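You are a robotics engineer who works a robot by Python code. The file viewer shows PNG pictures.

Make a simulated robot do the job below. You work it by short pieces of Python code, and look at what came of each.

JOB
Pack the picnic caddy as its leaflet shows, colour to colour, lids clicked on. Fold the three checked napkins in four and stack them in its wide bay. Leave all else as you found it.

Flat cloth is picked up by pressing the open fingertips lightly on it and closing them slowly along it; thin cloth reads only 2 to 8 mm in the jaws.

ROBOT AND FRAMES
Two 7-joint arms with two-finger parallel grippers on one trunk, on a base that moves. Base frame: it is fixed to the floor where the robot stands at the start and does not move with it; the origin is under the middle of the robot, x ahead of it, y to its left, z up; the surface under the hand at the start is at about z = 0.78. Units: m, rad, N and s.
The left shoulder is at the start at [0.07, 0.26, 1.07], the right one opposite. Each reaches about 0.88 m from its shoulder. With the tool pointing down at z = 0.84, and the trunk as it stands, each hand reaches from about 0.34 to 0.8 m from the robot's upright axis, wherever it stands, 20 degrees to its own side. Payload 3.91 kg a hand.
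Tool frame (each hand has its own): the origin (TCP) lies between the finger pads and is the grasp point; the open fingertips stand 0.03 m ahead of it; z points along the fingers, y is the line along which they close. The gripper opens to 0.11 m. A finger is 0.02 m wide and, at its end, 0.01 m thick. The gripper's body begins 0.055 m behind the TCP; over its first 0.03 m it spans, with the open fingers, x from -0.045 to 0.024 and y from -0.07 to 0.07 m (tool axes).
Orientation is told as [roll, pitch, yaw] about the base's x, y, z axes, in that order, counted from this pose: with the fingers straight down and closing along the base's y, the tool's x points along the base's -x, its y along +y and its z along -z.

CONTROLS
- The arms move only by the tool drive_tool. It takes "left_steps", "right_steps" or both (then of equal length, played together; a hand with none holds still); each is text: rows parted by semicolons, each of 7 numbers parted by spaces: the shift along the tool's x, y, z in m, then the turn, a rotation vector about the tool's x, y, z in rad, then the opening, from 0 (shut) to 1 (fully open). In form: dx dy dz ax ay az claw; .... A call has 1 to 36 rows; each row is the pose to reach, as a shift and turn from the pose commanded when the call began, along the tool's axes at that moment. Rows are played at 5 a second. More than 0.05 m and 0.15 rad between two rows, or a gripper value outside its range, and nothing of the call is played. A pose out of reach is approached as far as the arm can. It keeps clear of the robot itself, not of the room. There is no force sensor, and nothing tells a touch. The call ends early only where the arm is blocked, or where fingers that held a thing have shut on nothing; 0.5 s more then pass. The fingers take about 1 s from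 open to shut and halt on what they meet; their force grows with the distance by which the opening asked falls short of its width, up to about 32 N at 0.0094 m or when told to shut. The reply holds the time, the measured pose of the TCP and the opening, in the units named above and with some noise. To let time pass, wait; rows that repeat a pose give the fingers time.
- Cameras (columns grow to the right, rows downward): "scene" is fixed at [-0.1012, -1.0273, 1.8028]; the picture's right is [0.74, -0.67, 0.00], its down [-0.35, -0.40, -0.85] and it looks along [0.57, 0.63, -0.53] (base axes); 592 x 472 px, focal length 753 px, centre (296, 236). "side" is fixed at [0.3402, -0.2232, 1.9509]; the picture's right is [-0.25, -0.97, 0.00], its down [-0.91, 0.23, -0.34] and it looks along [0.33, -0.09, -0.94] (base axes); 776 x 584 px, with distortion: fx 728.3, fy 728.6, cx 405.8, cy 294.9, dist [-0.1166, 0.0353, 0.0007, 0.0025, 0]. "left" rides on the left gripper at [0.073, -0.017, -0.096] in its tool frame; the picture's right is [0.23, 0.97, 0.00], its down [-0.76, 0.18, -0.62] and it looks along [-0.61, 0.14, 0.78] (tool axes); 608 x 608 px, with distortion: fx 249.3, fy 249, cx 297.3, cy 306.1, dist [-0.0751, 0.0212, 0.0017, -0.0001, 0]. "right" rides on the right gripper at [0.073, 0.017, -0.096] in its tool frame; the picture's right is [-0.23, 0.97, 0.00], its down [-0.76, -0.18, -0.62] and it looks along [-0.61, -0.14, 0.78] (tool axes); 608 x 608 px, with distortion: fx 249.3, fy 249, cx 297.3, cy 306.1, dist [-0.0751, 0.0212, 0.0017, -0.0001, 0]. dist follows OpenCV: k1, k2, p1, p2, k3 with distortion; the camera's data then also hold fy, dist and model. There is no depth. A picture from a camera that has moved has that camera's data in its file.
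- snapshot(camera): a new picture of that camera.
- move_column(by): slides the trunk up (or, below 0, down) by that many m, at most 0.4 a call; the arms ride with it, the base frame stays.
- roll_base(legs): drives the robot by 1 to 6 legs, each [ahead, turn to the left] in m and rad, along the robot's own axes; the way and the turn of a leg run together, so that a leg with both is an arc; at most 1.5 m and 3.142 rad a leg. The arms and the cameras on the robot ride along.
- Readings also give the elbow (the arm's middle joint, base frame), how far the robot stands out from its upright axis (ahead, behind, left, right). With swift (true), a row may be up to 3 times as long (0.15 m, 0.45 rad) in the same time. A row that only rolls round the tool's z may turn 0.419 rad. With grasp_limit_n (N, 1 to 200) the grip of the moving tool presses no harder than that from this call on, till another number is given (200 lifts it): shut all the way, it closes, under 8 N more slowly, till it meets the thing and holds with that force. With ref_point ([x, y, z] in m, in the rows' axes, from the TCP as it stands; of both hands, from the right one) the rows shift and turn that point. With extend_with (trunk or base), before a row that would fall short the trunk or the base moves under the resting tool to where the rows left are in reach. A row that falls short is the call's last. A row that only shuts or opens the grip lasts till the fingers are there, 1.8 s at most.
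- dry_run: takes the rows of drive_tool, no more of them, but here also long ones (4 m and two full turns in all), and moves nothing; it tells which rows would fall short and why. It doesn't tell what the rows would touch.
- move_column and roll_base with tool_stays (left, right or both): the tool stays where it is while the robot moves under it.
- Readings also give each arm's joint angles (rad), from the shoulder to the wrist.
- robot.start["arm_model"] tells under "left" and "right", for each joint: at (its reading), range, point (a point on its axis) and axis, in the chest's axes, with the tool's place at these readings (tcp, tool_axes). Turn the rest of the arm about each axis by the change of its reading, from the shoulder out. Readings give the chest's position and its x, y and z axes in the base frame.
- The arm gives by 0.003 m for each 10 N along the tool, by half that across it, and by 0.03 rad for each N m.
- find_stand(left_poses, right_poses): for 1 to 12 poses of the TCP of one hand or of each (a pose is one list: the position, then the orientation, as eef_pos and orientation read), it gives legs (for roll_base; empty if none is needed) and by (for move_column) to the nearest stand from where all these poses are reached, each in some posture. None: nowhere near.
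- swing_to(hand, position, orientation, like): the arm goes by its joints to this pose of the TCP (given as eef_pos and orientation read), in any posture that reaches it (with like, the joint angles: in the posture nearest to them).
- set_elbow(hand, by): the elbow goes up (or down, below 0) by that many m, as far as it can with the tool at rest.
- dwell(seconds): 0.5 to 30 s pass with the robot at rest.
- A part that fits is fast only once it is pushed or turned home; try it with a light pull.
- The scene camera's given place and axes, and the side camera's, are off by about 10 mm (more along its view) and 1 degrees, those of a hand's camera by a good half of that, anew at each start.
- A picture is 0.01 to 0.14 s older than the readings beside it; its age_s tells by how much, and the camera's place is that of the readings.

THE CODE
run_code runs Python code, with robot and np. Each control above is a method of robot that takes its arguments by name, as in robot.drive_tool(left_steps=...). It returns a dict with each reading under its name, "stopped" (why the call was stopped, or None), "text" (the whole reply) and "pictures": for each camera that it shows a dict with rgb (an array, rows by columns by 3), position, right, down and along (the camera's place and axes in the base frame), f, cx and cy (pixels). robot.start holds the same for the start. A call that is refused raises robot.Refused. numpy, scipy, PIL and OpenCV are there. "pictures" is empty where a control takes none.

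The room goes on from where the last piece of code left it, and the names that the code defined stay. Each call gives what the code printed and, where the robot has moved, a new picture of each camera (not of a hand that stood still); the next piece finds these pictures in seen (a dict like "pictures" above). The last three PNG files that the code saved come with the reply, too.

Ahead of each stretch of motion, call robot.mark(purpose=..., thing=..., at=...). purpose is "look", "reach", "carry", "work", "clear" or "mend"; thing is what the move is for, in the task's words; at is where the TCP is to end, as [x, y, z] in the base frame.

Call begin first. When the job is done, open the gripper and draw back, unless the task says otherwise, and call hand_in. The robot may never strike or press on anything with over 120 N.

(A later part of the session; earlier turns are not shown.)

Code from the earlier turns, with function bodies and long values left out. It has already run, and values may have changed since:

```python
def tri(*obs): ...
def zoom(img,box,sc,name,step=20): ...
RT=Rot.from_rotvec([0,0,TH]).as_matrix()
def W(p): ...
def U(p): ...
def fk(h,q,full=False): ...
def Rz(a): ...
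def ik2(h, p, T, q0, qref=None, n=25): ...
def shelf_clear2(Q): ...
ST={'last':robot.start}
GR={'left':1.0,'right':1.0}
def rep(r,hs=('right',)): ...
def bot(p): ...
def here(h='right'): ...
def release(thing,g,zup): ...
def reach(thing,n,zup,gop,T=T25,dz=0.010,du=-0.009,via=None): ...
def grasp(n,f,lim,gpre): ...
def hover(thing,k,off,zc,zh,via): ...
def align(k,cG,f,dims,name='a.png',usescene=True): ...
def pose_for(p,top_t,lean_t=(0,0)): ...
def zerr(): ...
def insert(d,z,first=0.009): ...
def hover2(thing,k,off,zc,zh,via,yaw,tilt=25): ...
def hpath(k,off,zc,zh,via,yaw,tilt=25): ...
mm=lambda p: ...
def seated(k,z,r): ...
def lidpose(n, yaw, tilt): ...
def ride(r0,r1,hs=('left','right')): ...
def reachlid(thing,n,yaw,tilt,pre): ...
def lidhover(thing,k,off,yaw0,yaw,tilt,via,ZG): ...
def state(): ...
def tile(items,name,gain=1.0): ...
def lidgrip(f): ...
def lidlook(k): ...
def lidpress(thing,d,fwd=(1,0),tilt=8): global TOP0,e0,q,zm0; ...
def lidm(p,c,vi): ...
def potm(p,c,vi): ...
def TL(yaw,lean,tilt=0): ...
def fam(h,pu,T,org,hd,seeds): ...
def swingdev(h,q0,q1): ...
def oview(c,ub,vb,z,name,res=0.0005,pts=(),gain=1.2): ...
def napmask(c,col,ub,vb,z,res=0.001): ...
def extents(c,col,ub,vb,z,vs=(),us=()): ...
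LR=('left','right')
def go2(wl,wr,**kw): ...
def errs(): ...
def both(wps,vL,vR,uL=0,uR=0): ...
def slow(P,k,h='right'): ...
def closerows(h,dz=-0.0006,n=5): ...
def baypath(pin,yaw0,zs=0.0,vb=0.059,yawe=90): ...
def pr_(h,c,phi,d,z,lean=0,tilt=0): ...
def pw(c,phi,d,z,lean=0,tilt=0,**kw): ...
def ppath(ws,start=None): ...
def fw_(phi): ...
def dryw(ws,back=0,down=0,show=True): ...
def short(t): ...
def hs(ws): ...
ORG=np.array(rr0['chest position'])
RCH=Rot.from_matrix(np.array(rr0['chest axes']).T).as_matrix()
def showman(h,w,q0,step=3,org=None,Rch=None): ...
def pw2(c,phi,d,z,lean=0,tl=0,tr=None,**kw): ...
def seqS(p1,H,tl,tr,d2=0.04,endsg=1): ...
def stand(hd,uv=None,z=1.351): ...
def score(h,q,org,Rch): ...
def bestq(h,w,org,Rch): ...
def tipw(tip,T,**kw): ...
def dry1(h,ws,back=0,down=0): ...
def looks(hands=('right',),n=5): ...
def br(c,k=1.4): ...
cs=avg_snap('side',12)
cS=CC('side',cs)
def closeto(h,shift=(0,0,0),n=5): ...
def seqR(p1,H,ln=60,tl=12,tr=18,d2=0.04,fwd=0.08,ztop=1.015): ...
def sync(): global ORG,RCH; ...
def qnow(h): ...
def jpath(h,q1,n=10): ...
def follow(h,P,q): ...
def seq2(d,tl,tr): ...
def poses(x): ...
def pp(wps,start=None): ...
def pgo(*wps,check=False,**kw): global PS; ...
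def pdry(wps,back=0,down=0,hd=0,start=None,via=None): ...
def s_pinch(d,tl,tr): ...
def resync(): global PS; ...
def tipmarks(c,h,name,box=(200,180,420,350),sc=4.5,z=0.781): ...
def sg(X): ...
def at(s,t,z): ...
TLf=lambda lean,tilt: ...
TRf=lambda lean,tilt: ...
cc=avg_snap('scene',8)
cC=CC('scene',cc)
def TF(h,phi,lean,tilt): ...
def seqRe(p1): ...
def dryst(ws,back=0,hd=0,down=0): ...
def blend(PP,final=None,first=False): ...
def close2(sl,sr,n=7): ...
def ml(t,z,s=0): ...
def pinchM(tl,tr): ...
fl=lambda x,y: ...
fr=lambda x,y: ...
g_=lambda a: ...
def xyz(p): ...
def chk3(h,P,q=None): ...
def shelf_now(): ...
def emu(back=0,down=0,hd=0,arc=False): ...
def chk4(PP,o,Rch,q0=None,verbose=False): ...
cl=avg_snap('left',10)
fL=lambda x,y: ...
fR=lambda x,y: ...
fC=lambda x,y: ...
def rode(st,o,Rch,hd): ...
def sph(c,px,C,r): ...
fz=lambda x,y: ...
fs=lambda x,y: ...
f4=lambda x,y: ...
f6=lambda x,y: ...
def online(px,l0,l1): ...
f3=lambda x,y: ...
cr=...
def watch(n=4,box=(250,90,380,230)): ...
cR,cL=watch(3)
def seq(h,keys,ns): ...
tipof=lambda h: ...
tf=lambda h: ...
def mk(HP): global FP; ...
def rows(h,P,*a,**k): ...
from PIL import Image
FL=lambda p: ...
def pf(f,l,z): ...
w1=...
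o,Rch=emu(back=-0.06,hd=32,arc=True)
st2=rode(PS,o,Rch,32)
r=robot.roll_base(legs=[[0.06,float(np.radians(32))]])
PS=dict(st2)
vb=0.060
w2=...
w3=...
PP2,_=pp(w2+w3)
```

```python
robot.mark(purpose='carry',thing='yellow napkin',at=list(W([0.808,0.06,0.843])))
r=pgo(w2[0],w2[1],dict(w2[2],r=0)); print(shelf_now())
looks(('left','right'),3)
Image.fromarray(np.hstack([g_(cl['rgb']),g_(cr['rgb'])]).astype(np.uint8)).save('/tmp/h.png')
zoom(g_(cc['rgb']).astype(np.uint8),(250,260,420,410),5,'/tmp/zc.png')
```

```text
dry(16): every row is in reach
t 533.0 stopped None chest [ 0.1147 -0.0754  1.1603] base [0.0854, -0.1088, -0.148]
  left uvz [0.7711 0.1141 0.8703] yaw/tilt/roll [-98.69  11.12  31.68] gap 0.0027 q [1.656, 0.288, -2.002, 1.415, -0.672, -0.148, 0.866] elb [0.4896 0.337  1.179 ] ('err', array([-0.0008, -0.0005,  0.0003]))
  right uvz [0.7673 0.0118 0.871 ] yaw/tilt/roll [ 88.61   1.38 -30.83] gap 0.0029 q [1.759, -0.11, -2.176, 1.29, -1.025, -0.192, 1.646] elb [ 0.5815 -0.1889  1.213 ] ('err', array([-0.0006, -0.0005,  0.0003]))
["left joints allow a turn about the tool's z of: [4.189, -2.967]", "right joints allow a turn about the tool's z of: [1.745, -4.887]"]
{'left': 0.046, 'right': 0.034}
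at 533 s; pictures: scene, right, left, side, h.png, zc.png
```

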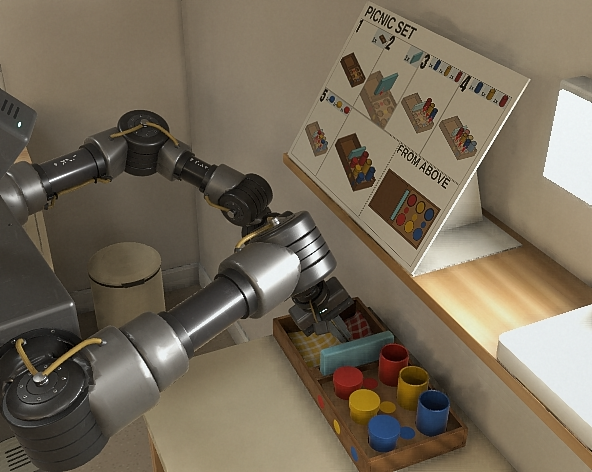

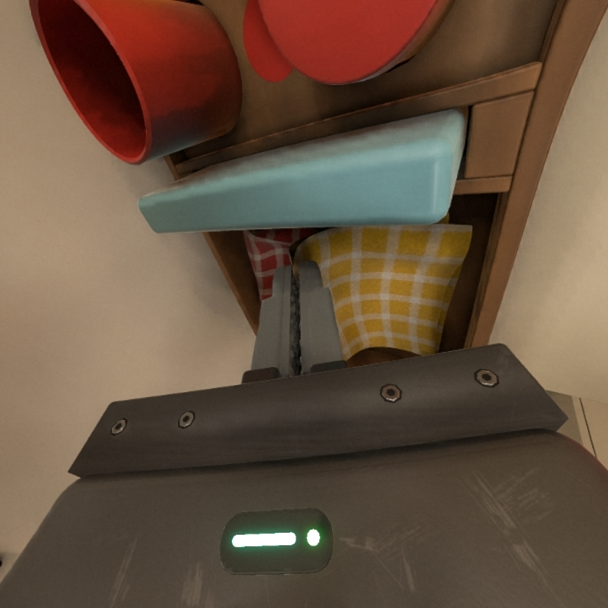

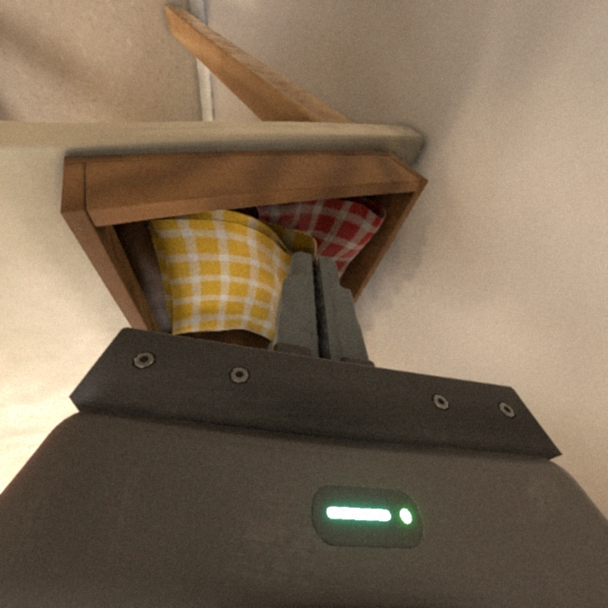

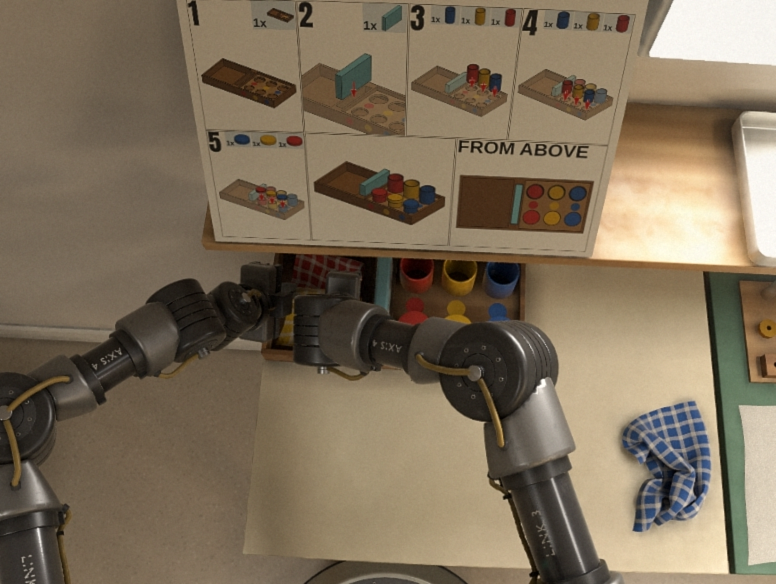

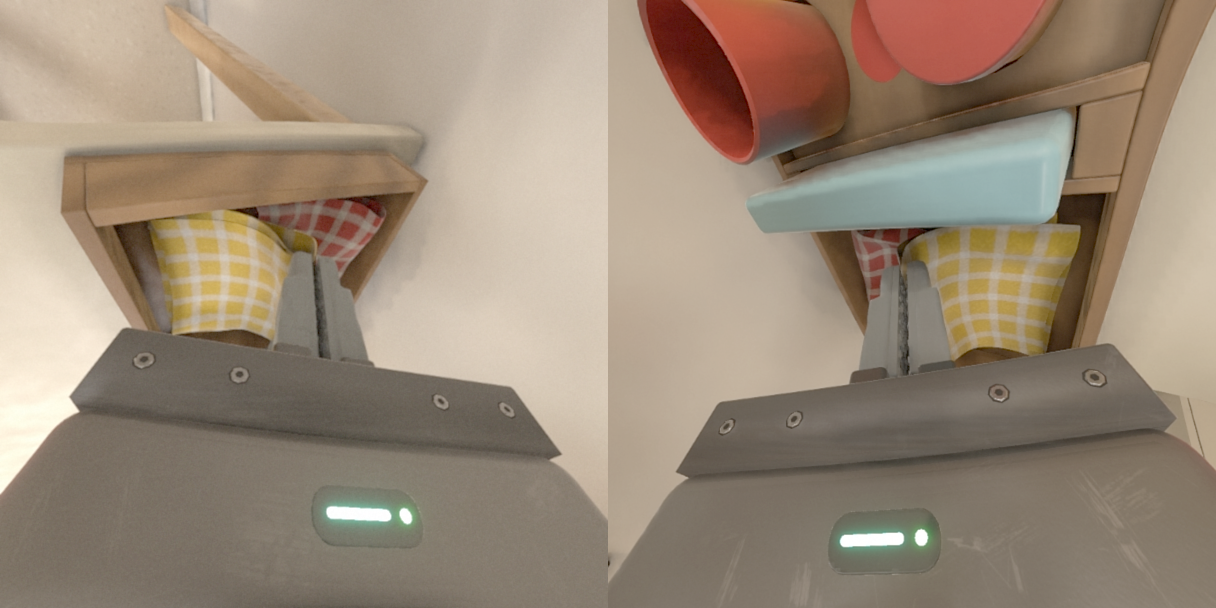

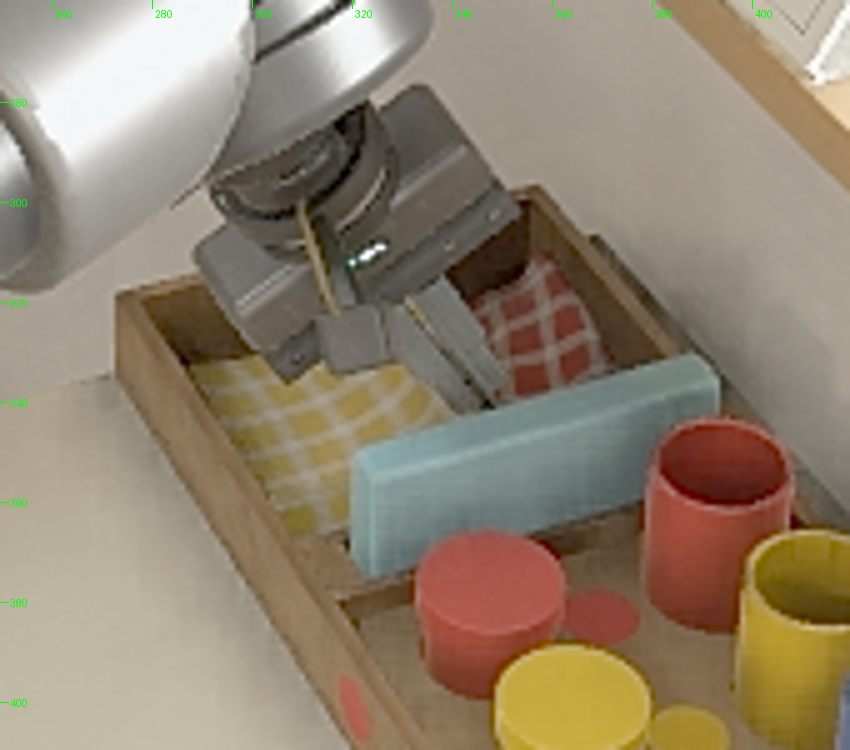

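```python
r=pgo(dict(c=(0.824,0.060),z=0.817,lean=26,tr=1,s=0.009)); print(shelf_now())
looks(('left','right'),3)
Image.fromarray(np.hstack([g_(cl['rgb']),g_(cr['rgb'])]).astype(np.uint8)).save('/tmp/h.png')
oview(dict(cL,rgb=g_(cl['rgb'])),(0.66,0.90),(-0.08,0.18),0.80,'/tmp/ol.png',res=0.0004,gain=1)
zoom(g_(cc['rgb']).astype(np.uint8),(250,260,420,410),5,'/tmp/zc.png')
```

```text
dry(6): every row is in reach
t 534.8 stopped None chest [ 0.1146 -0.0754  1.1622] base [0.0854, -0.1088, -0.148]
  left uvz [0.8127 0.1145 0.8443] yaw/tilt/roll [-98.01  11.69  26.7 ] gap 0.0027 q [1.59, 0.15, -2.03, 1.052, -0.688, 0.089, 0.763] elb [0.5064 0.2867 1.156 ] ('err', array([-0.0004, -0.0001,  0.001 ]))
  right uvz [0.8084 0.0124 0.8444] yaw/tilt/roll [ 88.44   0.97 -26.18] gap 0.0029 q [1.625, -0.138, -2.114, 0.935, -1.025, -0.082, 1.36] elb [ 0.5812 -0.1785  1.166 ] ('err', array([-0.0008, -0.0003,  0.0004]))
["left joints allow a turn about the tool's z of: [3.142, -2.793]", "right joints allow a turn about the tool's z of: [4.712, -4.712]"]
{'left': 0.042, 'right': 0.022}
at 535 s; pictures: scene, right, left, side, h.png, ol.png, zc.png
```

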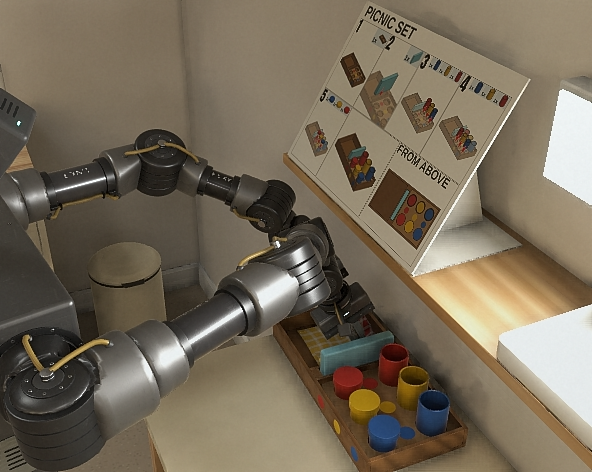

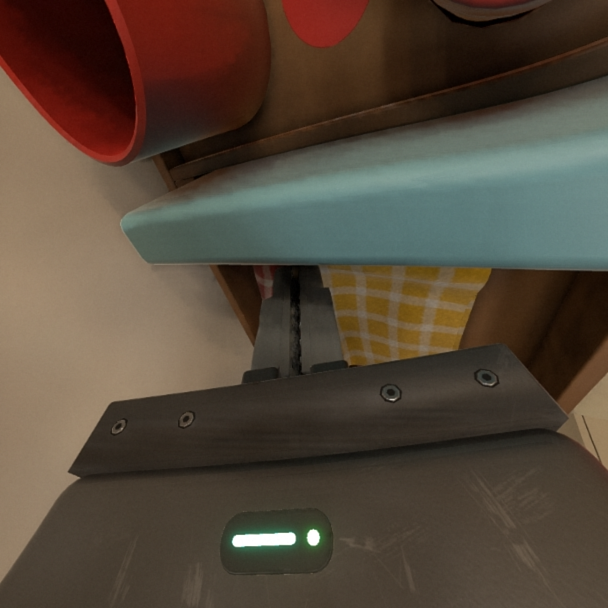

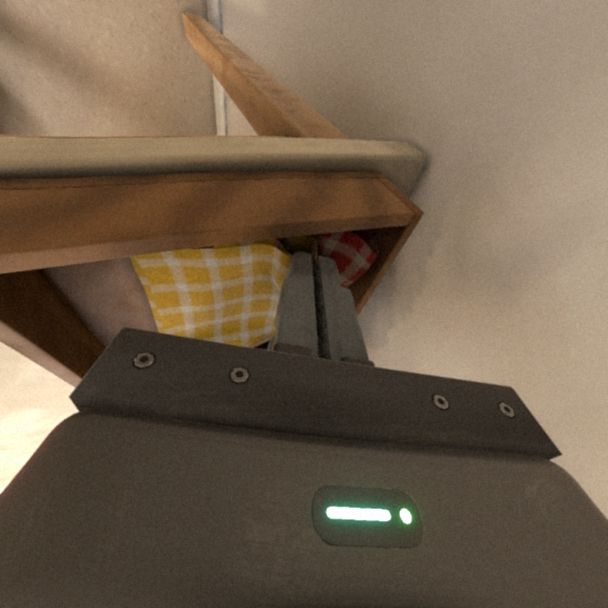

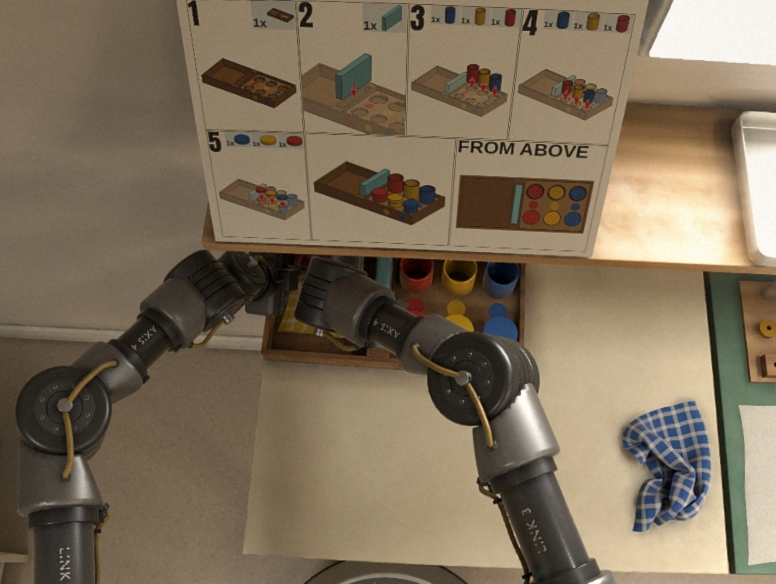

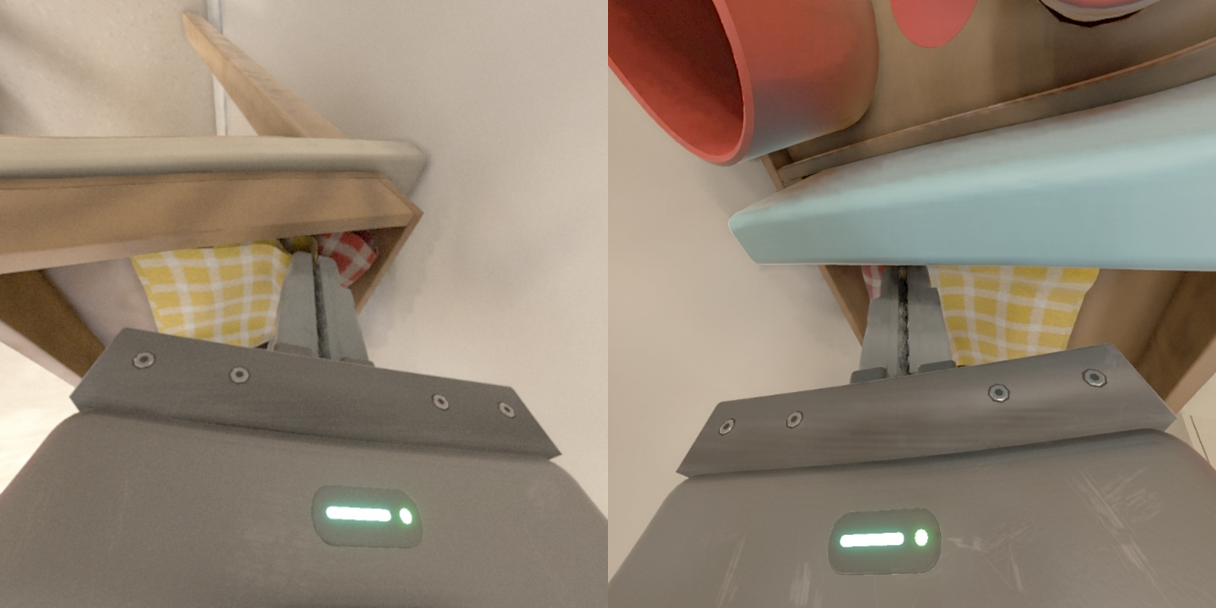

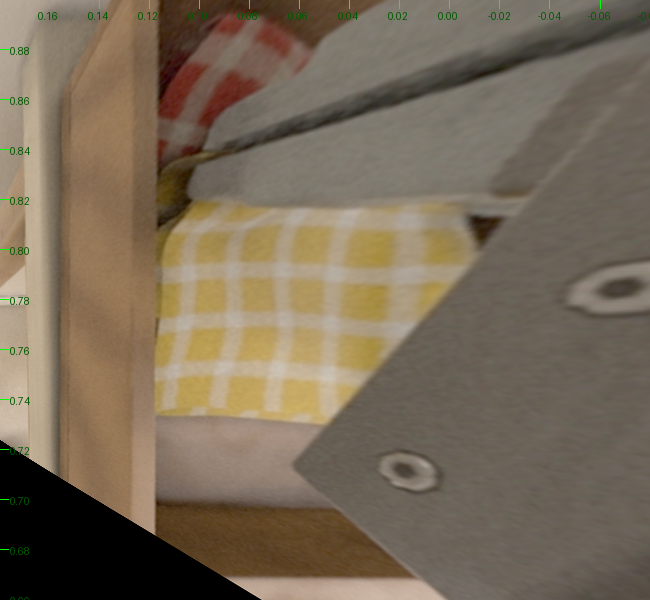

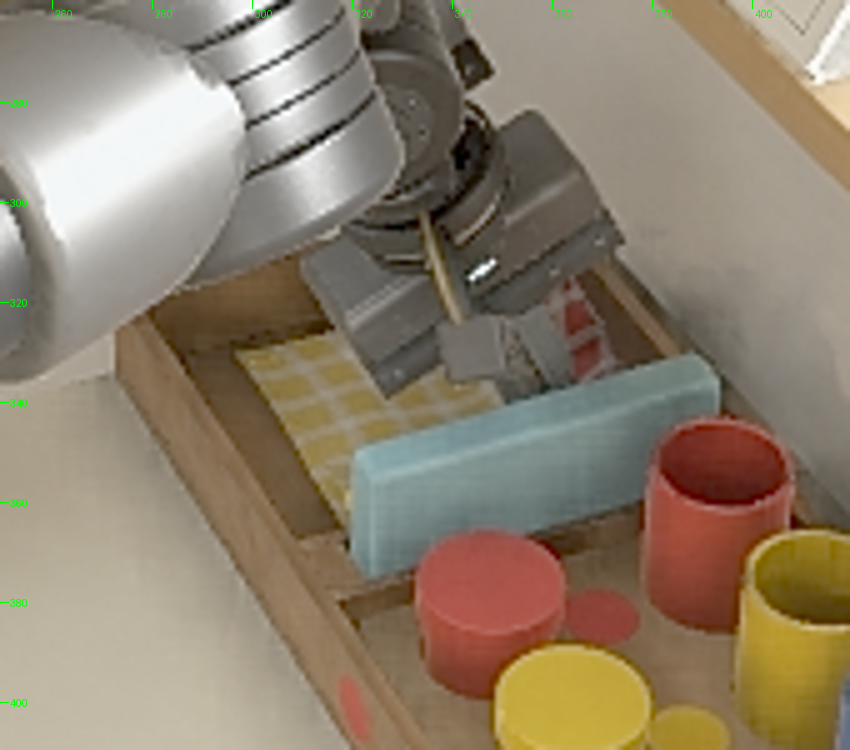

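```python
vb=0.060
robot.mark(purpose='clear',thing='yellow napkin',at=list(W([0.67,0.06,0.90])))
w3=[dict(c=(0.831,vb),z=0.818,g=0.02,lean=27,n=4),dict(c=(0.852,vb),z=0.826,lean=32,s=0.008,r=0.3),dict(c=(0.857,vb),z=0.847,lean=38,s=0.01,r=0.3),dict(c=(0.80,vb),z=0.86,lean=38,s=0.025,r=0.4),dict(c=(0.68,vb),z=0.878,lean=28,s=0.03)]
r=pgo(*w3,check=True); print(shelf_now())
looks(('left','right'),4)
oview(dict(cL,rgb=g_(cl['rgb'])),(0.66,0.90),(-0.08,0.18),0.805,'/tmp/ol.png',res=0.0004,gain=1)
zoom(g_(cc['rgb']).astype(np.uint8),(250,260,420,410),5,'/tmp/zc.png')
oview(dict(cS,rgb=g_(cs['rgb'])),(0.66,0.90),(-0.08,0.18),0.805,'/tmp/o.png',res=0.0004,gain=1)
```

```text
rows 16 bad [] margin 0.47 shelf 0.042 elbow z 1.12
rows 16 bad [] margin 0.26 shelf 0.018 elbow z 1.14
dry(16): every row is in reach
t 538.5 stopped None chest [ 0.1147 -0.0751  1.1612] base [0.0854, -0.1088, -0.148]
  left uvz [0.668  0.115  0.9047] yaw/tilt/roll [-98.18  11.52  28.59] gap 0.0202 q [1.78, 0.415, -2.0, 1.866, -0.794, -0.278, 1.121] elb [0.4631 0.3787 1.223 ] ('err', array([-0.0002,  0.0004,  0.0009]))
  right uvz [0.6638 0.0123 0.9052] yaw/tilt/roll [ 88.44   0.97 -27.9 ] gap 0.0197 q [1.845, -0.099, -2.023, 1.669, -1.239, -0.23, 1.969] elb [ 0.5752 -0.1921  1.249 ] ('err', array([-0.0004, -0.0004,  0.0007]))
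["left joints allow a turn about the tool's z of: [3.142, -1.92]", "right joints allow a turn about the tool's z of: [1.047, -3.491]"]
{'left': 0.092, 'right': 0.067}
at 539 s; pictures: scene, right, left, side, ol.png, zc.png, o.png
```

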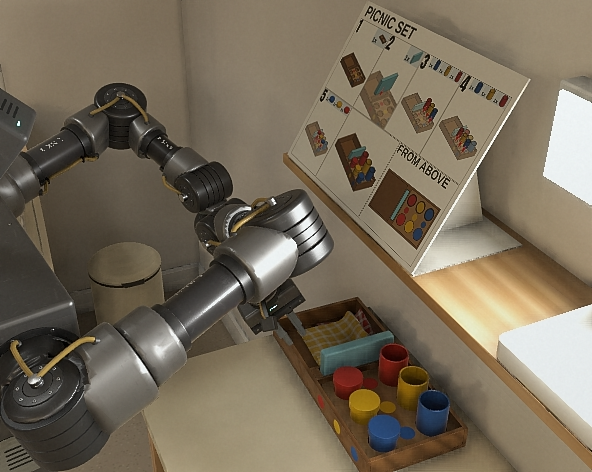

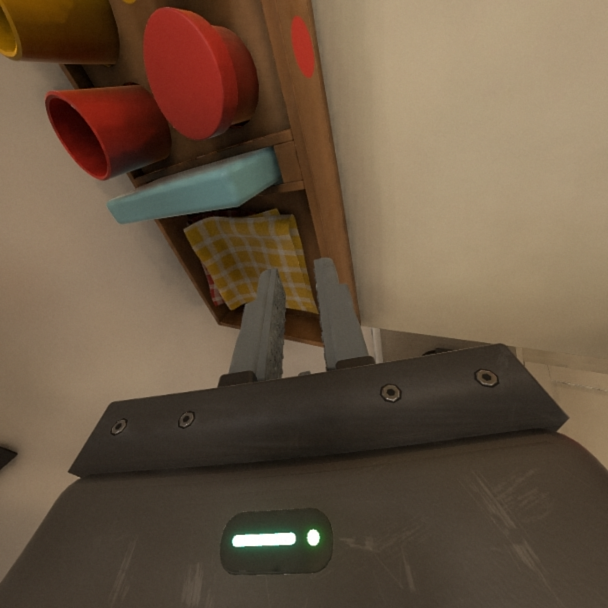

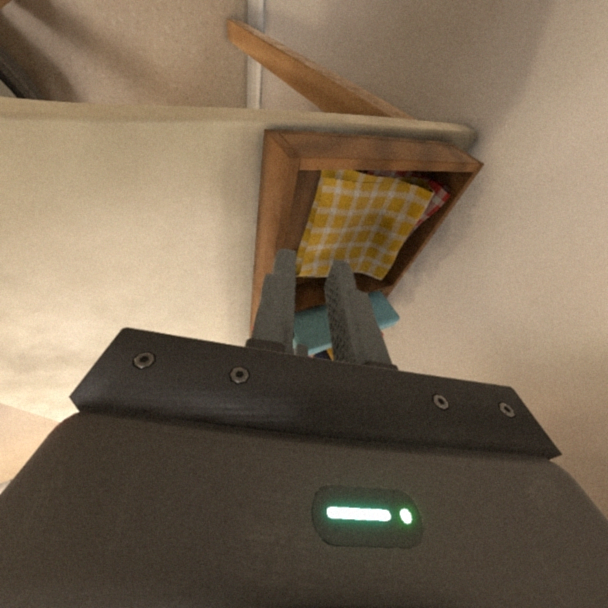

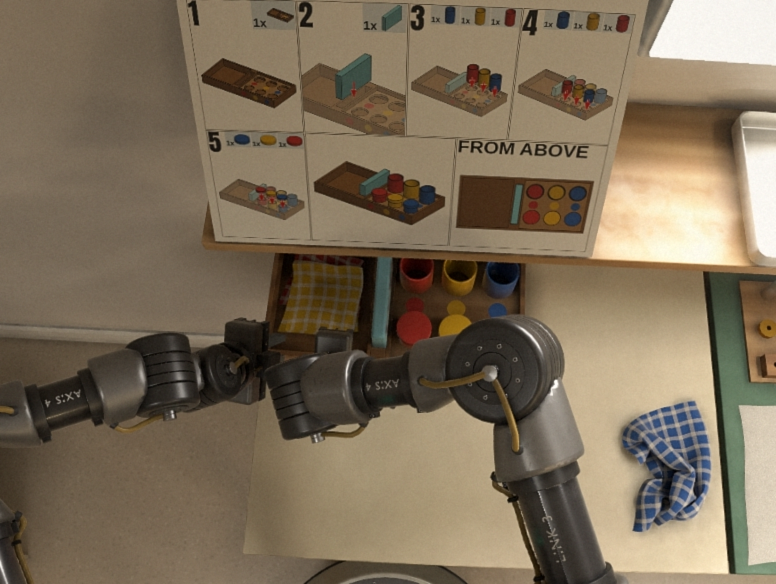

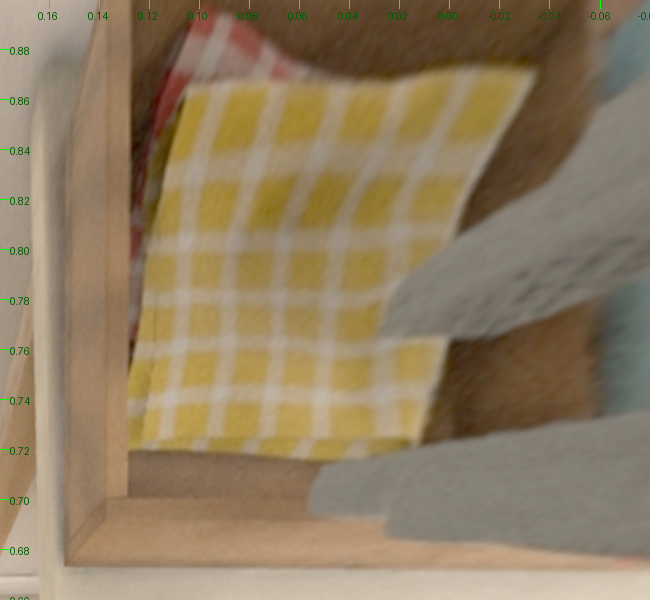

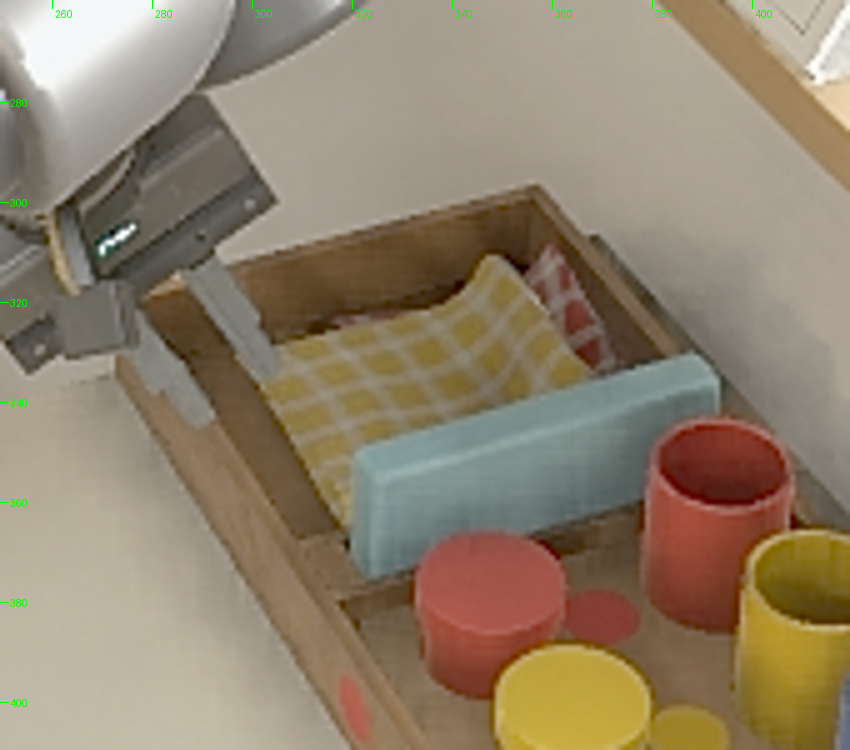

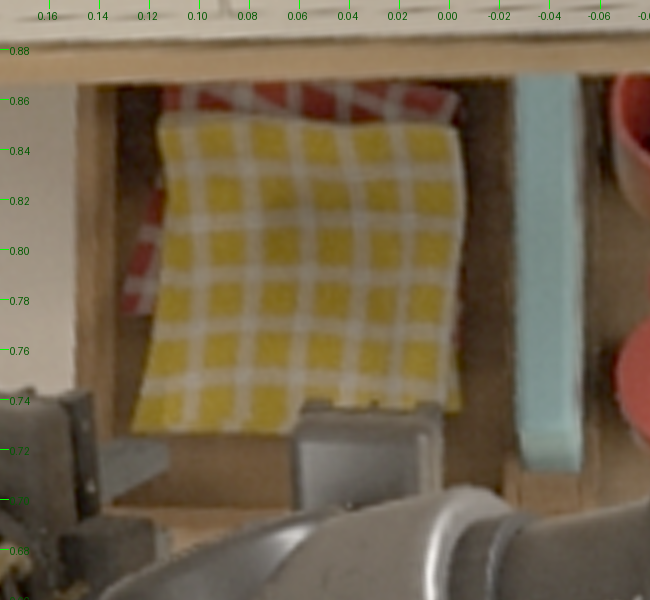

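```python
looks((),12)
oview(dict(cS,rgb=g_(cs['rgb'])),(0.42,0.70),(-0.62,-0.36),0.785,'/tmp/o.png',res=0.0003,gain=1)
for p,q in (((291,263),(347.5,310.5)),((360,266),(372,340))):
    try: X,e=tri((cS,p),(cC,q)); print(U(X),e)
    except Exception as ex: print(ex)
import glob,os
print(sorted(glob.glob('/tmp/*.png'),key=os.path.getmtime)[-30:])
```

```text
[0.8454 0.1171 0.8145] [0.0003, 0.0003]
[ 0.8417 -0.0001  0.8246] [0.0012, 0.0012]
['/tmp/side.png', '/tmp/scene.png', '/tmp/or.png', '/tmp/zl.png', '/tmp/zr.png', '/tmp/oc.png', '/tmp/h.png', '/tmp/ol.png', '/tmp/zc.png', '/tmp/o.png']
at 539 s; pictures: o.png
```

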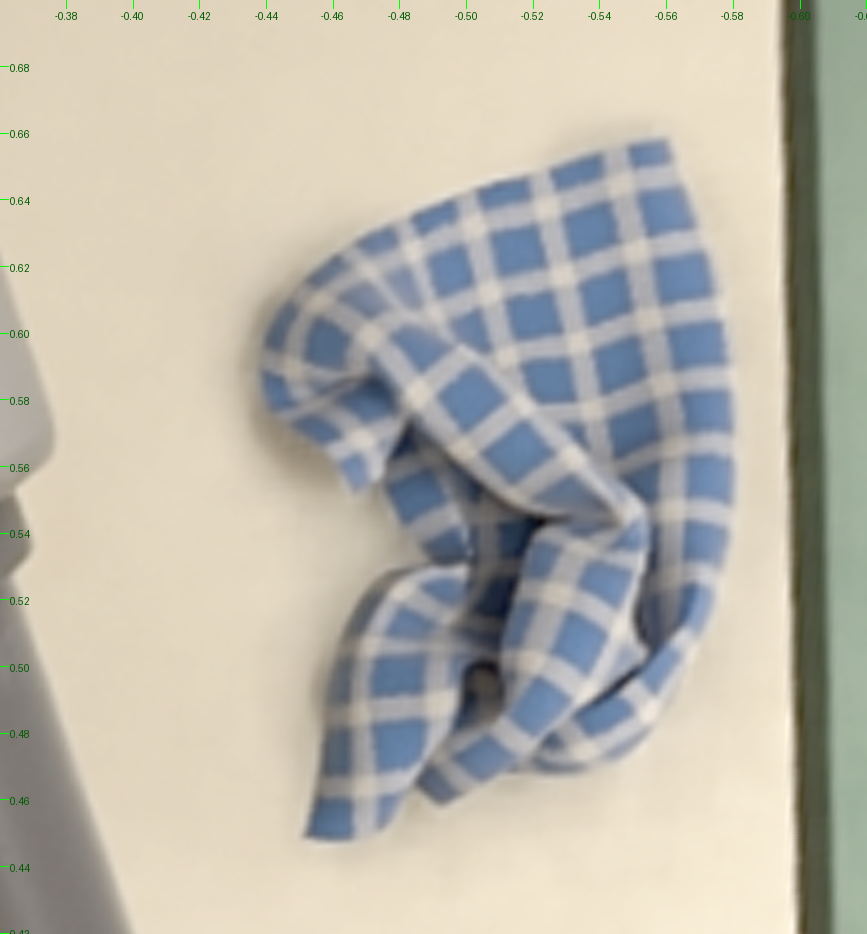

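```python
LROLL=0
def pr_(h,c,phi,d,z,lean=0,tilt=0):
    s=1 if h=='left' else -1; f=np.radians(phi)
    T=Rz(f)@TL(-90*s,lean,tilt)
    if h=='left' and LROLL: T=T@Rz(np.radians(LROLL))
    tip=np.array([c[0]-s*d*np.sin(f),c[1]+s*d*np.cos(f),z])
    return tip-0.03*T[:,2],T
from scipy.interpolate import PchipInterpolator
def TK(h,phi,lean,tilt,roll=0): return TF(h,phi,lean,tilt)@Rz(np.radians(roll))
def seqk(h,keys,ns,ease=0.5):
    """keys: (tip, phi, lean, tilt, roll about tool z, opening)"""
    K=np.array([np.r_[k[0],k[1:]] for k in keys],float); t=np.r_[0,np.cumsum(ns)]; F=PchipInterpolator(t,K); n=t[-1]; out=[]
    for i in range(1,n+1):
        a=i/n; s=n*(a-ease*np.sin(2*np.pi*a)/(2*np.pi)); x=F(s); T=TK(h,*x[3:7]); out.append((W(x[:3]-0.03*T[:,2]),RT@T,float(np.clip(x[7]/0.11,0,1))))
    return out
def key_of(h,st):
    s=1 if h=='left' else -1; f=np.radians(st['phi'])
    return ([st['u']-s*st['d']*np.sin(f),st['v']+s*st['d']*np.cos(f),st['z']],st['phi'],st['lean'],st['tl' if h=='left' else 'tr'],LROLL if h=='left' else 0,st['g'])
PP0,st0=pp([dict(c=(0.575,0.045),z=0.90,d=0.065,lean=15)])
q0=chk4(PP0,ORG,RCH)
for hd,back in ((-30,0),(-35,0),(-40,0),(-45,0)):
  for dn in (0,-0.08):
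    o,Rch=emu(back=back,down=dn,hd=hd,arc=True); s1=rode(st0,o,Rch,hd)
    L=seqk('left',[key_of('left',s1),([0.56,-0.44,0.87],-10,10,22,0,0.04),([0.565,-0.455,0.80],-10,15,22,0,0.04)],[10,4])
    R=seqk('right',[key_of('right',s1),([0.645,-0.555,0.85],17,0,5,0,0.033),([0.645,-0.555,0.781],17,0,5,0,0.033)],[10,4])
    print(hd,back,dn); q=chk4({'left':L,'right':R},o,Rch,q0); print('   ',q['left'].round(2),q['right'].round(2))
```

```text
left bad [] margin 0.40 shelf 0.094 at 0/6
right bad [] margin 0.28 shelf 0.074 at 0/6
-30 0 0
left bad [] margin 0.11 shelf 0.004 at 0/14
right bad [] margin 0.32 shelf 0.024 at 8/14
    [ 1.39 -0.29 -1.64  1.08 -1.05 -0.37  1.38] [ 1.59  0.24 -2.21  0.78 -1.11  0.54 -0.  ]
-30 0 -0.08
left bad [] margin 0.10 shelf 0.003 at 0/14
right bad [] margin 0.26 shelf 0.020 at 8/14
    [ 1.14 -0.3  -1.51  0.91 -0.94 -0.54  1.04] [ 1.41  0.13 -2.3   0.51 -1.    0.62 -0.05]
-35 0 0
left bad [] margin 0.22 shelf -0.014 at 0/14
right bad [] margin 0.16 shelf 0.027 at 8/14
    [ 1.47 -0.18 -1.77  1.24 -1.   -0.32  1.57] [ 1.55  0.01 -2.41  0.51 -1.05  0.78 -0.03]
-35 0 -0.08
left bad [] margin 0.21 shelf -0.014 at 0/14
right bad [11, 12, 13] margin 0.02 shelf 0.022 at 7/14
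    [ 1.24 -0.19 -1.69  1.07 -0.92 -0.46  1.3 ] [ 1.4  -0.02 -2.55  0.44 -0.8   0.82  0.13]
-40 0 0
left bad [] margin 0.32 shelf -0.027 at 0/14
right bad [8, 9, 10, 11, 12, 13] margin 0.02 shelf 0.036 at 7/14
    [ 1.51 -0.08 -1.83  1.37 -0.97 -0.33  1.7 ] [ 1.54 -0.11 -2.55  0.47 -0.9   0.91  0.1 ]
-40 0 -0.08
left bad [] margin 0.32 shelf -0.028 at 0/14
right bad [7, 8, 9, 10, 11, 12, 13] margin 0.02 shelf 0.035 at 7/14
    [ 1.29 -0.08 -1.77  1.21 -0.9  -0.46  1.46] [ 1.33 -0.18 -2.55  0.19 -0.89  0.95  0.03]
-45 0 0
left bad [] margin 0.42 shelf -0.038 at 0/14
right bad [7, 8, 9, 10, 11, 12, 13] margin 0.02 shelf 0.053 at 6/14
    [ 1.54  0.02 -1.87  1.49 -0.97 -0.36  1.8 ] [ 1.65 -0.12 -2.55  0.76 -0.62  0.84  0.4 ]
-45 0 -0.08
left bad [] margin 0.43 shelf -0.038 at 0/14
right bad [7, 8, 9, 10, 11, 12, 13] margin 0.02 shelf 0.050 at 6/14
    [ 1.32  0.03 -1.81  1.34 -0.9  -0.48  1.57] [ 1.51 -0.11 -2.55  0.7  -0.55  0.77  0.42]
at 539 s; pictures: none, as the robot has not moved
```

```python
def sweep(PPend,q0,hd,back=0,down=0,n=8):
    q=dict(q0); mn={h:9 for h in LR}; ok_=True
    for a in np.linspace(0,1,n+1)[1:]:
        o,Rch=emu(back=back*a,down=down*a,hd=hd*a,arc=True)
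        for h in LR:
            p,Q,g=PPend[h][-1]; q[h],ok=ik2(h,(p-o)@Rch,Rch.T@Q,q[h],n=4); ok_&=ok
            mn[h]=min(mn[h],shelf_clear2(U(fk(h,q[h],True)[2]@Rch.T+o)))
    print('sweep ok',ok_,{h:round(v,3) for h,v in mn.items()}); return q,o,Rch
LROLL=0
w0=[dict(c=(0.60,0.02),z=0.89,d=0.06,lean=22,r=0.5),dict(c=(0.55,-0.235),z=0.88,d=0.075,lean=12,phi=-8,tl=20,tr=2,g=0.036,s=0.04)]
PP0,st0=pp(w0); q0=chk4(PP0,ORG,RCH); print(pdry(w0), q0['left'].round(2),q0['right'].round(2))
q1,o,Rch=sweep(PP0,q0,-30)
L=seqk('left',[key_of('left',st0),([0.55,-0.44,0.85],-10,15,22,0,0.04),([0.565,-0.455,0.80],-10,15,22,0,0.04)],[10,4])
R=seqk('right',[key_of('right',st0),([0.635,-0.555,0.825],17,0,5,0,0.033),([0.645,-0.555,0.781],17,0,5,0,0.033)],[10,4])
q2=chk4({'left':L,'right':R},o,Rch,q1); print(q2)
for vc,ph in ((-0.28,10),(-0.31,10),(-0.31,15)):
  for dn in (0,-0.14):
    print('---',vc,ph,dn); o,Rch=emu(hd=-30,down=dn)
    LROLL=180
    sh=dict(u=0.62,v=vc+0.02,phi=ph,d=0.106,z=1.03,lean=38,tl=0,tr=0,g=0)
    kl=key_of('left',sh); kr=key_of('right',sh)
    L=seqk('left',[([0.565,-0.455,0.80],-10,15,22,0,0),([0.54,-0.36,0.90],0,20,10,70,0),kl],[8,12])
    R=seqk('right',[([0.645,-0.555,0.781],17,0,5,0,0),([0.59,-0.52,0.89],15,20,3,0,0),kr],[8,12])
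    q3=chk4({'left':L,'right':R},o,Rch,q2); print(q3['left'].round(2),q3['right'].round(2))
    f=fw_(ph); c=np.array([sh['u'],sh['v']])
    PP,st=pp([dict(c=c-0.03*f,z=1.006),dict(c=c-0.1*f,z=.973,lean=28),dict(c=c-0.17*f,z=.897,lean=10),dict(c=c-0.104*f,z=.843,lean=0),dict(c=c-0.076*f,z=.794,lean=-6),dict(z=0.85,lean=0)],sh)
    q4=chk4(PP,o,Rch,q3)
LROLL=0
```

```text
left bad [] margin 0.26 shelf 0.094 at 0/13
right bad [9, 10, 11, 12] margin 0.02 shelf 0.066 at 7/13
(13/13) r[11,12,13] joint 3, 4 at its end 0.021/0.017 [ 1.72 -0.14 -1.79  1.73 -0.96 -0.09  1.52] [ 2.2   0.64 -2.55  2.49 -0.87 -0.27  1.89]
sweep ok False {'left': np.float64(0.002), 'right': np.float64(0.126)}
left bad [] margin 0.11 shelf 0.004 at 0/14
right bad [] margin 0.34 shelf 0.044 at 8/14
{'left': array([ 1.3747, -0.2867, -1.6194,  1.0775, -1.0627, -0.384 ,  1.3669]), 'right': array([ 1.5895,  0.2359, -2.2075,  0.7785, -1.1081,  0.5359, -0.0022])}
--- -0.28 10 0
left bad [] margin 0.07 shelf 0.093 at 4/20
right bad [] margin 0.36 shelf 0.068 at 0/20
[ 2.44 -0.18 -2.11  2.14 -1.18  0.12 -0.5 ] [ 2.04  0.48 -1.85  2.01 -0.99 -0.22  1.01]
left bad [] margin 0.14 shelf 0.013 at 23/28
right bad [] margin 0.23 shelf 0.099 at 24/28
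--- -0.28 10 -0.14
left bad [] margin 0.06 shelf 0.096 at 9/20
right bad [] margin 0.19 shelf 0.069 at 1/20
[ 2.06 -0.3  -2.25  2.09 -1.27 -0.18 -0.33] [ 1.62  0.51 -1.76  1.97 -0.96 -0.54  0.8 ]
left bad [] margin 0.02 shelf 0.019 at 26/28
right bad [] margin 0.34 shelf 0.085 at 25/28
--- -0.31 10 0
left bad [] margin 0.07 shelf 0.092 at 4/20
right bad [] margin 0.36 shelf 0.068 at 0/20
[ 2.41 -0.23 -2.09  2.03 -1.21  0.16 -0.55] [ 2.02  0.55 -1.84  1.99 -0.98 -0.2   0.92]
left bad [] margin 0.10 shelf 0.021 at 23/28
right bad [] margin 0.26 shelf 0.098 at 24/28
--- -0.31 10 -0.14
left bad [] margin 0.05 shelf 0.097 at 11/20
right bad [] margin 0.19 shelf 0.069 at 1/20
[ 1.99 -0.3  -2.17  1.97 -1.37 -0.16 -0.41] [ 1.6   0.59 -1.73  1.95 -0.94 -0.51  0.7 ]
left bad [] margin 0.02 shelf 0.029 at 26/28
right bad [] margin 0.36 shelf 0.085 at 25/28
--- -0.31 15 0
left bad [] margin 0.07 shelf 0.091 at 4/20
right bad [] margin 0.36 shelf 0.068 at 0/20
[ 2.41 -0.27 -2.08  1.99 -1.24  0.23 -0.48] [ 1.98  0.57 -1.81  1.94 -0.96 -0.15  0.78]
left bad [] margin 0.05 shelf 0.024 at 23/28
right bad [] margin 0.32 shelf 0.090 at 25/28
--- -0.31 15 -0.14
left bad [] margin 0.04 shelf 0.097 at 8/20
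right bad [] margin 0.19 shelf 0.069 at 1/20
[ 1.99 -0.34 -2.16  1.93 -1.39 -0.08 -0.34] [ 1.57  0.6  -1.69  1.9  -0.91 -0.44  0.55]
left bad [2, 3, 4, 5, 6, 7, 8, 9, 10] margin 0.02 shelf 0.034 at 26/28
right bad [] margin 0.37 shelf 0.077 at 25/28
at 539 s; pictures: scene, side
```

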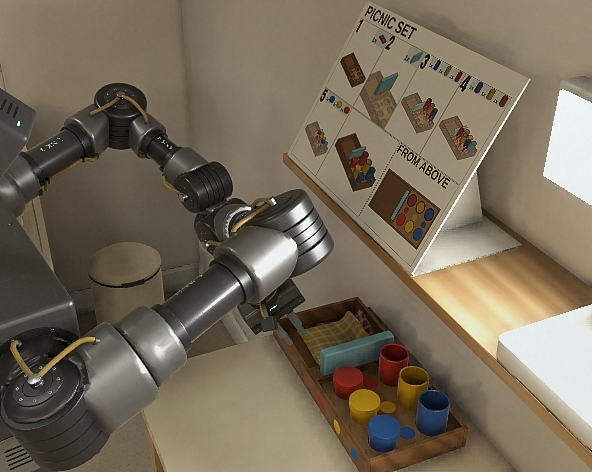

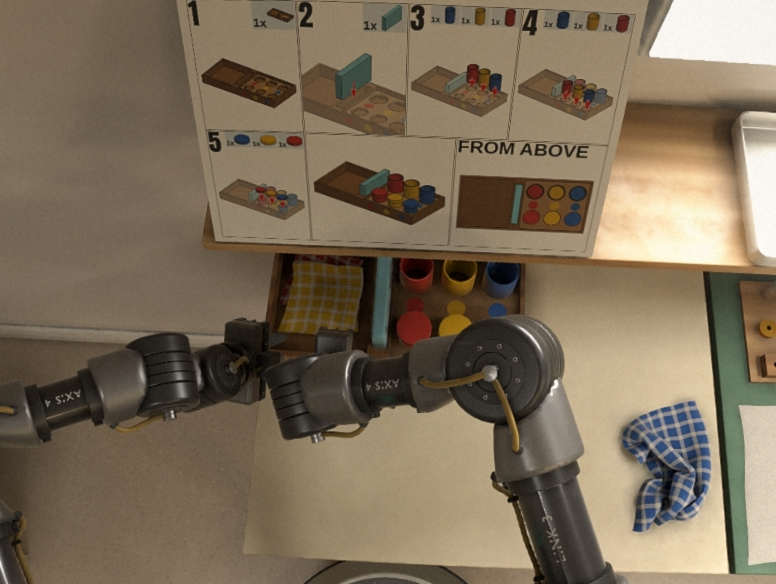

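```python
def plan_blue(back,hd,vc=-0.26,ph=12,dn2=0,tight=True):
    global LROLL
    LROLL=0
    PP0,st0=pp([dict(c=(0.575,0.035),z=0.89,d=0.065,lean=22,tl=15,g=0.036)]); 
    q={h:np.array(ST['last'][h+'_joint angles']) for h in LR}
    for h in LR:
        for p,Q,g in PP0[h]: q[h],_=ik2(h,(p-ORG)@RCH,RCH.T@Q,q[h],n=3)
    o,Rch=emu(back=back,hd=hd,arc=True); s1=rode(st0,o,Rch,hd); print('=== back',back,'hd',hd,'base',U(o).round(3),'pair',round(s1['u'],3),round(s1['v'],3))
    L=seqk('left',[key_of('left',s1),([0.54,-0.43,0.85],-10,15,25,0,0.04),([0.565,-0.455,0.80],-10,15,25,0,0.04)],[12,4])
    R=seqk('right',[key_of('right',s1),([0.63,-0.555,0.825],17,0,5,0,0.033),([0.645,-0.555,0.781],17,0,5,0,0.033)],[12,4])
    q2=chk4({'left':L,'right':R},o,Rch,q); print(q2['left'].round(2),q2['right'].round(2))
    o,Rch=emu(back=back,hd=hd,down=dn2,arc=True); LROLL=180
    sh=dict(u=0.62,v=vc+0.02,phi=ph,d=0.106,z=1.03,lean=38,tl=0,tr=0,g=0)
    kl=key_of('left',sh); kr=key_of('right',sh)
    L=seqk('left',[([0.565,-0.455,0.80],-10,15,25,0,0),([0.54,-0.36,0.90],0,20,10,70,0),kl],[8,12])
    R=seqk('right',[([0.645,-0.555,0.781],17,0,5,0,0),([0.59,-0.52,0.89],15,20,3,0,0),kr],[8,12])
    q3=chk4({'left':L,'right':R},o,Rch,q2)
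    f=fw_(ph); c=np.array([sh['u'],sh['v']])
    PP,st=pp([dict(c=c-0.03*f,z=1.006),dict(c=c-0.1*f,z=.973,lean=28),dict(c=c-0.17*f,z=.897,lean=10),dict(c=c-0.104*f,z=.843,lean=0),dict(c=c-0.076*f,z=.794,lean=-6),dict(z=0.85,lean=0)],sh)
    q4=chk4(PP,o,Rch,q3); kl=key_of('left',st); kr=key_of('right',st); LROLL=0
    if tight:
        o,Rch=emu(back=back,hd=hd,down=0,arc=True)
        cm=c-0.10*f; e=dict(u=cm[0],v=cm[1],phi=ph-90,d=0.049,z=0.783,lean=0,tl=22,tr=13,g=0.056); m=dict(e,phi=ph-45,d=0.08,z=0.86,tl=8,tr=6)
        ml=list(key_of('left',m)); ml[4]=90
        L=seqk('left',[kl,ml,key_of('left',e)],[8,8]); R=seqk('right',[kr,key_of('right',m),key_of('right',e)],[8,8])
        q5=chk4({'left':L,'right':R},o,Rch,q4); print(q5['left'].round(2),q5['right'].round(2))
for back,hd in ((0.03,-27),(0.02,-24),(0.035,-25)):
    plan_blue(back,hd,dn2=0)
```

```text
=== back 0.03 hd -27 base [ 0.085 -0.073  1.161] pair 0.545 -0.184
left bad [] margin 0.08 shelf 0.041 at 1/16
right bad [] margin 0.26 shelf 0.049 at 10/16
[ 1.33 -0.32 -1.56  0.93 -0.99 -0.35  1.15] [ 1.56  0.19 -2.3   0.59 -1.1   0.67 -0.05]
left bad [] margin 0.05 shelf 0.129 at 5/20
right bad [] margin 0.35 shelf 0.069 at 0/20
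left bad [] margin 0.16 shelf 0.049 at 23/28
right bad [] margin 0.31 shelf 0.097 at 25/28
left bad [] margin 0.28 shelf 0.053 at 9/16
right bad [] margin 0.10 shelf 0.110 at 0/16
[ 1.59 -0.12 -2.11  1.05 -1.02  0.65  0.2 ] [ 1.58  0.22 -1.95  2.1  -1.18 -0.4   2.9 ]
=== back 0.02 hd -24 base [ 0.095 -0.074  1.161] pair 0.56 -0.161
left bad [15] margin 0.02 shelf 0.044 at 2/16
right bad [] margin 0.34 shelf 0.047 at 10/16
[ 1.26 -0.38 -1.42  0.87 -1.03 -0.45  1.01] [ 1.6   0.38 -2.18  0.86 -1.11  0.49  0.02]
left bad [0, 1, 2, 3, 4, 5, 6, 7, 8] margin 0.02 shelf 0.128 at 7/20
right bad [] margin 0.36 shelf 0.067 at 0/20
left bad [] margin 0.12 shelf 0.052 at 23/28
right bad [] margin 0.21 shelf 0.095 at 25/28
left bad [] margin 0.20 shelf 0.057 at 9/16
right bad [] margin 0.02 shelf 0.107 at 0/16
[ 1.59 -0.2  -2.12  1.   -1.03  0.68  0.19] [ 1.49  0.29 -1.83  2.18 -1.34 -0.45  2.98]
=== back 0.035 hd -25 base [ 0.08  -0.074  1.161] pair 0.543 -0.168
left bad [] margin 0.03 shelf 0.054 at 2/16
right bad [] margin 0.30 shelf 0.048 at 10/16
[ 1.29 -0.37 -1.46  0.83 -1.01 -0.39  1.02] [ 1.57  0.26 -2.26  0.65 -1.11  0.62 -0.04]
left bad [] margin 0.02 shelf 0.143 at 1/20
right bad [] margin 0.35 shelf 0.069 at 0/20
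left bad [] margin 0.15 shelf 0.062 at 23/28
right bad [] margin 0.29 shelf 0.097 at 25/28
left bad [] margin 0.20 shelf 0.062 at 11/16
right bad [] margin 0.09 shelf 0.110 at 0/16
[ 1.59 -0.2  -2.15  0.95 -1.02  0.72  0.16] [ 1.58  0.26 -1.95  2.12 -1.19 -0.41  2.91]
at 539 s; pictures: none, as the robot has not moved
```

```python
LROLL=0
robot.mark(purpose='reach',thing='blue napkin',at=list(W([0.54,-0.19,0.92])))
r=pgo(dict(c=(0.575,0.035),z=0.89,d=0.065,lean=22,tl=15,g=0.036,s=0.04),check=True,quiet=True)
o,Rch=emu(back=0.03,hd=-28,arc=True); st2=rode(PS,o,Rch,-28)
r=robot.roll_base(legs=[[-0.03,float(np.radians(-28))]]); ST['last']=r; print(r['stopped']); PS=dict(st2); resync(); PS['g']=0.036
for h in LR: GR[h]=0.036/0.11
rep(r,LR); print(shelf_now())
looks(('left','right'),4)
zoom(g_(cr['rgb']).astype(np.uint8),(0,0,400,300),2.5,'/tmp/zr.png')
```

```text
rows 6 bad [] margin 0.32 shelf 0.096 elbow z 1.21
rows 6 bad [] margin 0.28 shelf 0.074 elbow z 1.27
dry(6): every row is in reach
["left joints allow a turn about the tool's z of: [4.363, -1.571]", "right joints allow a turn about the tool's z of: [0.698, -5.411]"]
None
{'u': 0.5431, 'v': -0.1916, 'phi': -29.8842, 'd': 0.0651, 'z': 0.8901, 'lean': 22.1298, 'tl': 15.1646, 'tr': 1.1655, 'g': 0.036} res 0.0004
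t 542.0 stopped None chest [ 0.0853 -0.0732  1.1612] base [0.0575, -0.0971, -0.634]
  left uvz [ 0.5698 -0.1228  0.9169] yaw/tilt/roll [-125.97   13.92   22.98] gap 0.0364 q [1.845, 0.475, -1.984, 2.203, -0.885, -0.314, 1.374] elb [0.6002 0.1883 1.244 ] ('err', array([0., 0., 0.]))
  right uvz [ 0.5009 -0.2431  0.918 ] yaw/tilt/roll [ 60.53   1.09 -22.  ] gap 0.0347 q [1.988, -0.096, -2.032, 2.093, -1.192, -0.162, 2.342] elb [ 0.4214 -0.3888  1.3   ] ('err', array([0., 0., 0.]))
{'left': 0.045, 'right': 0.22}
at 542 s; pictures: scene, right, left, side, zr.png
```

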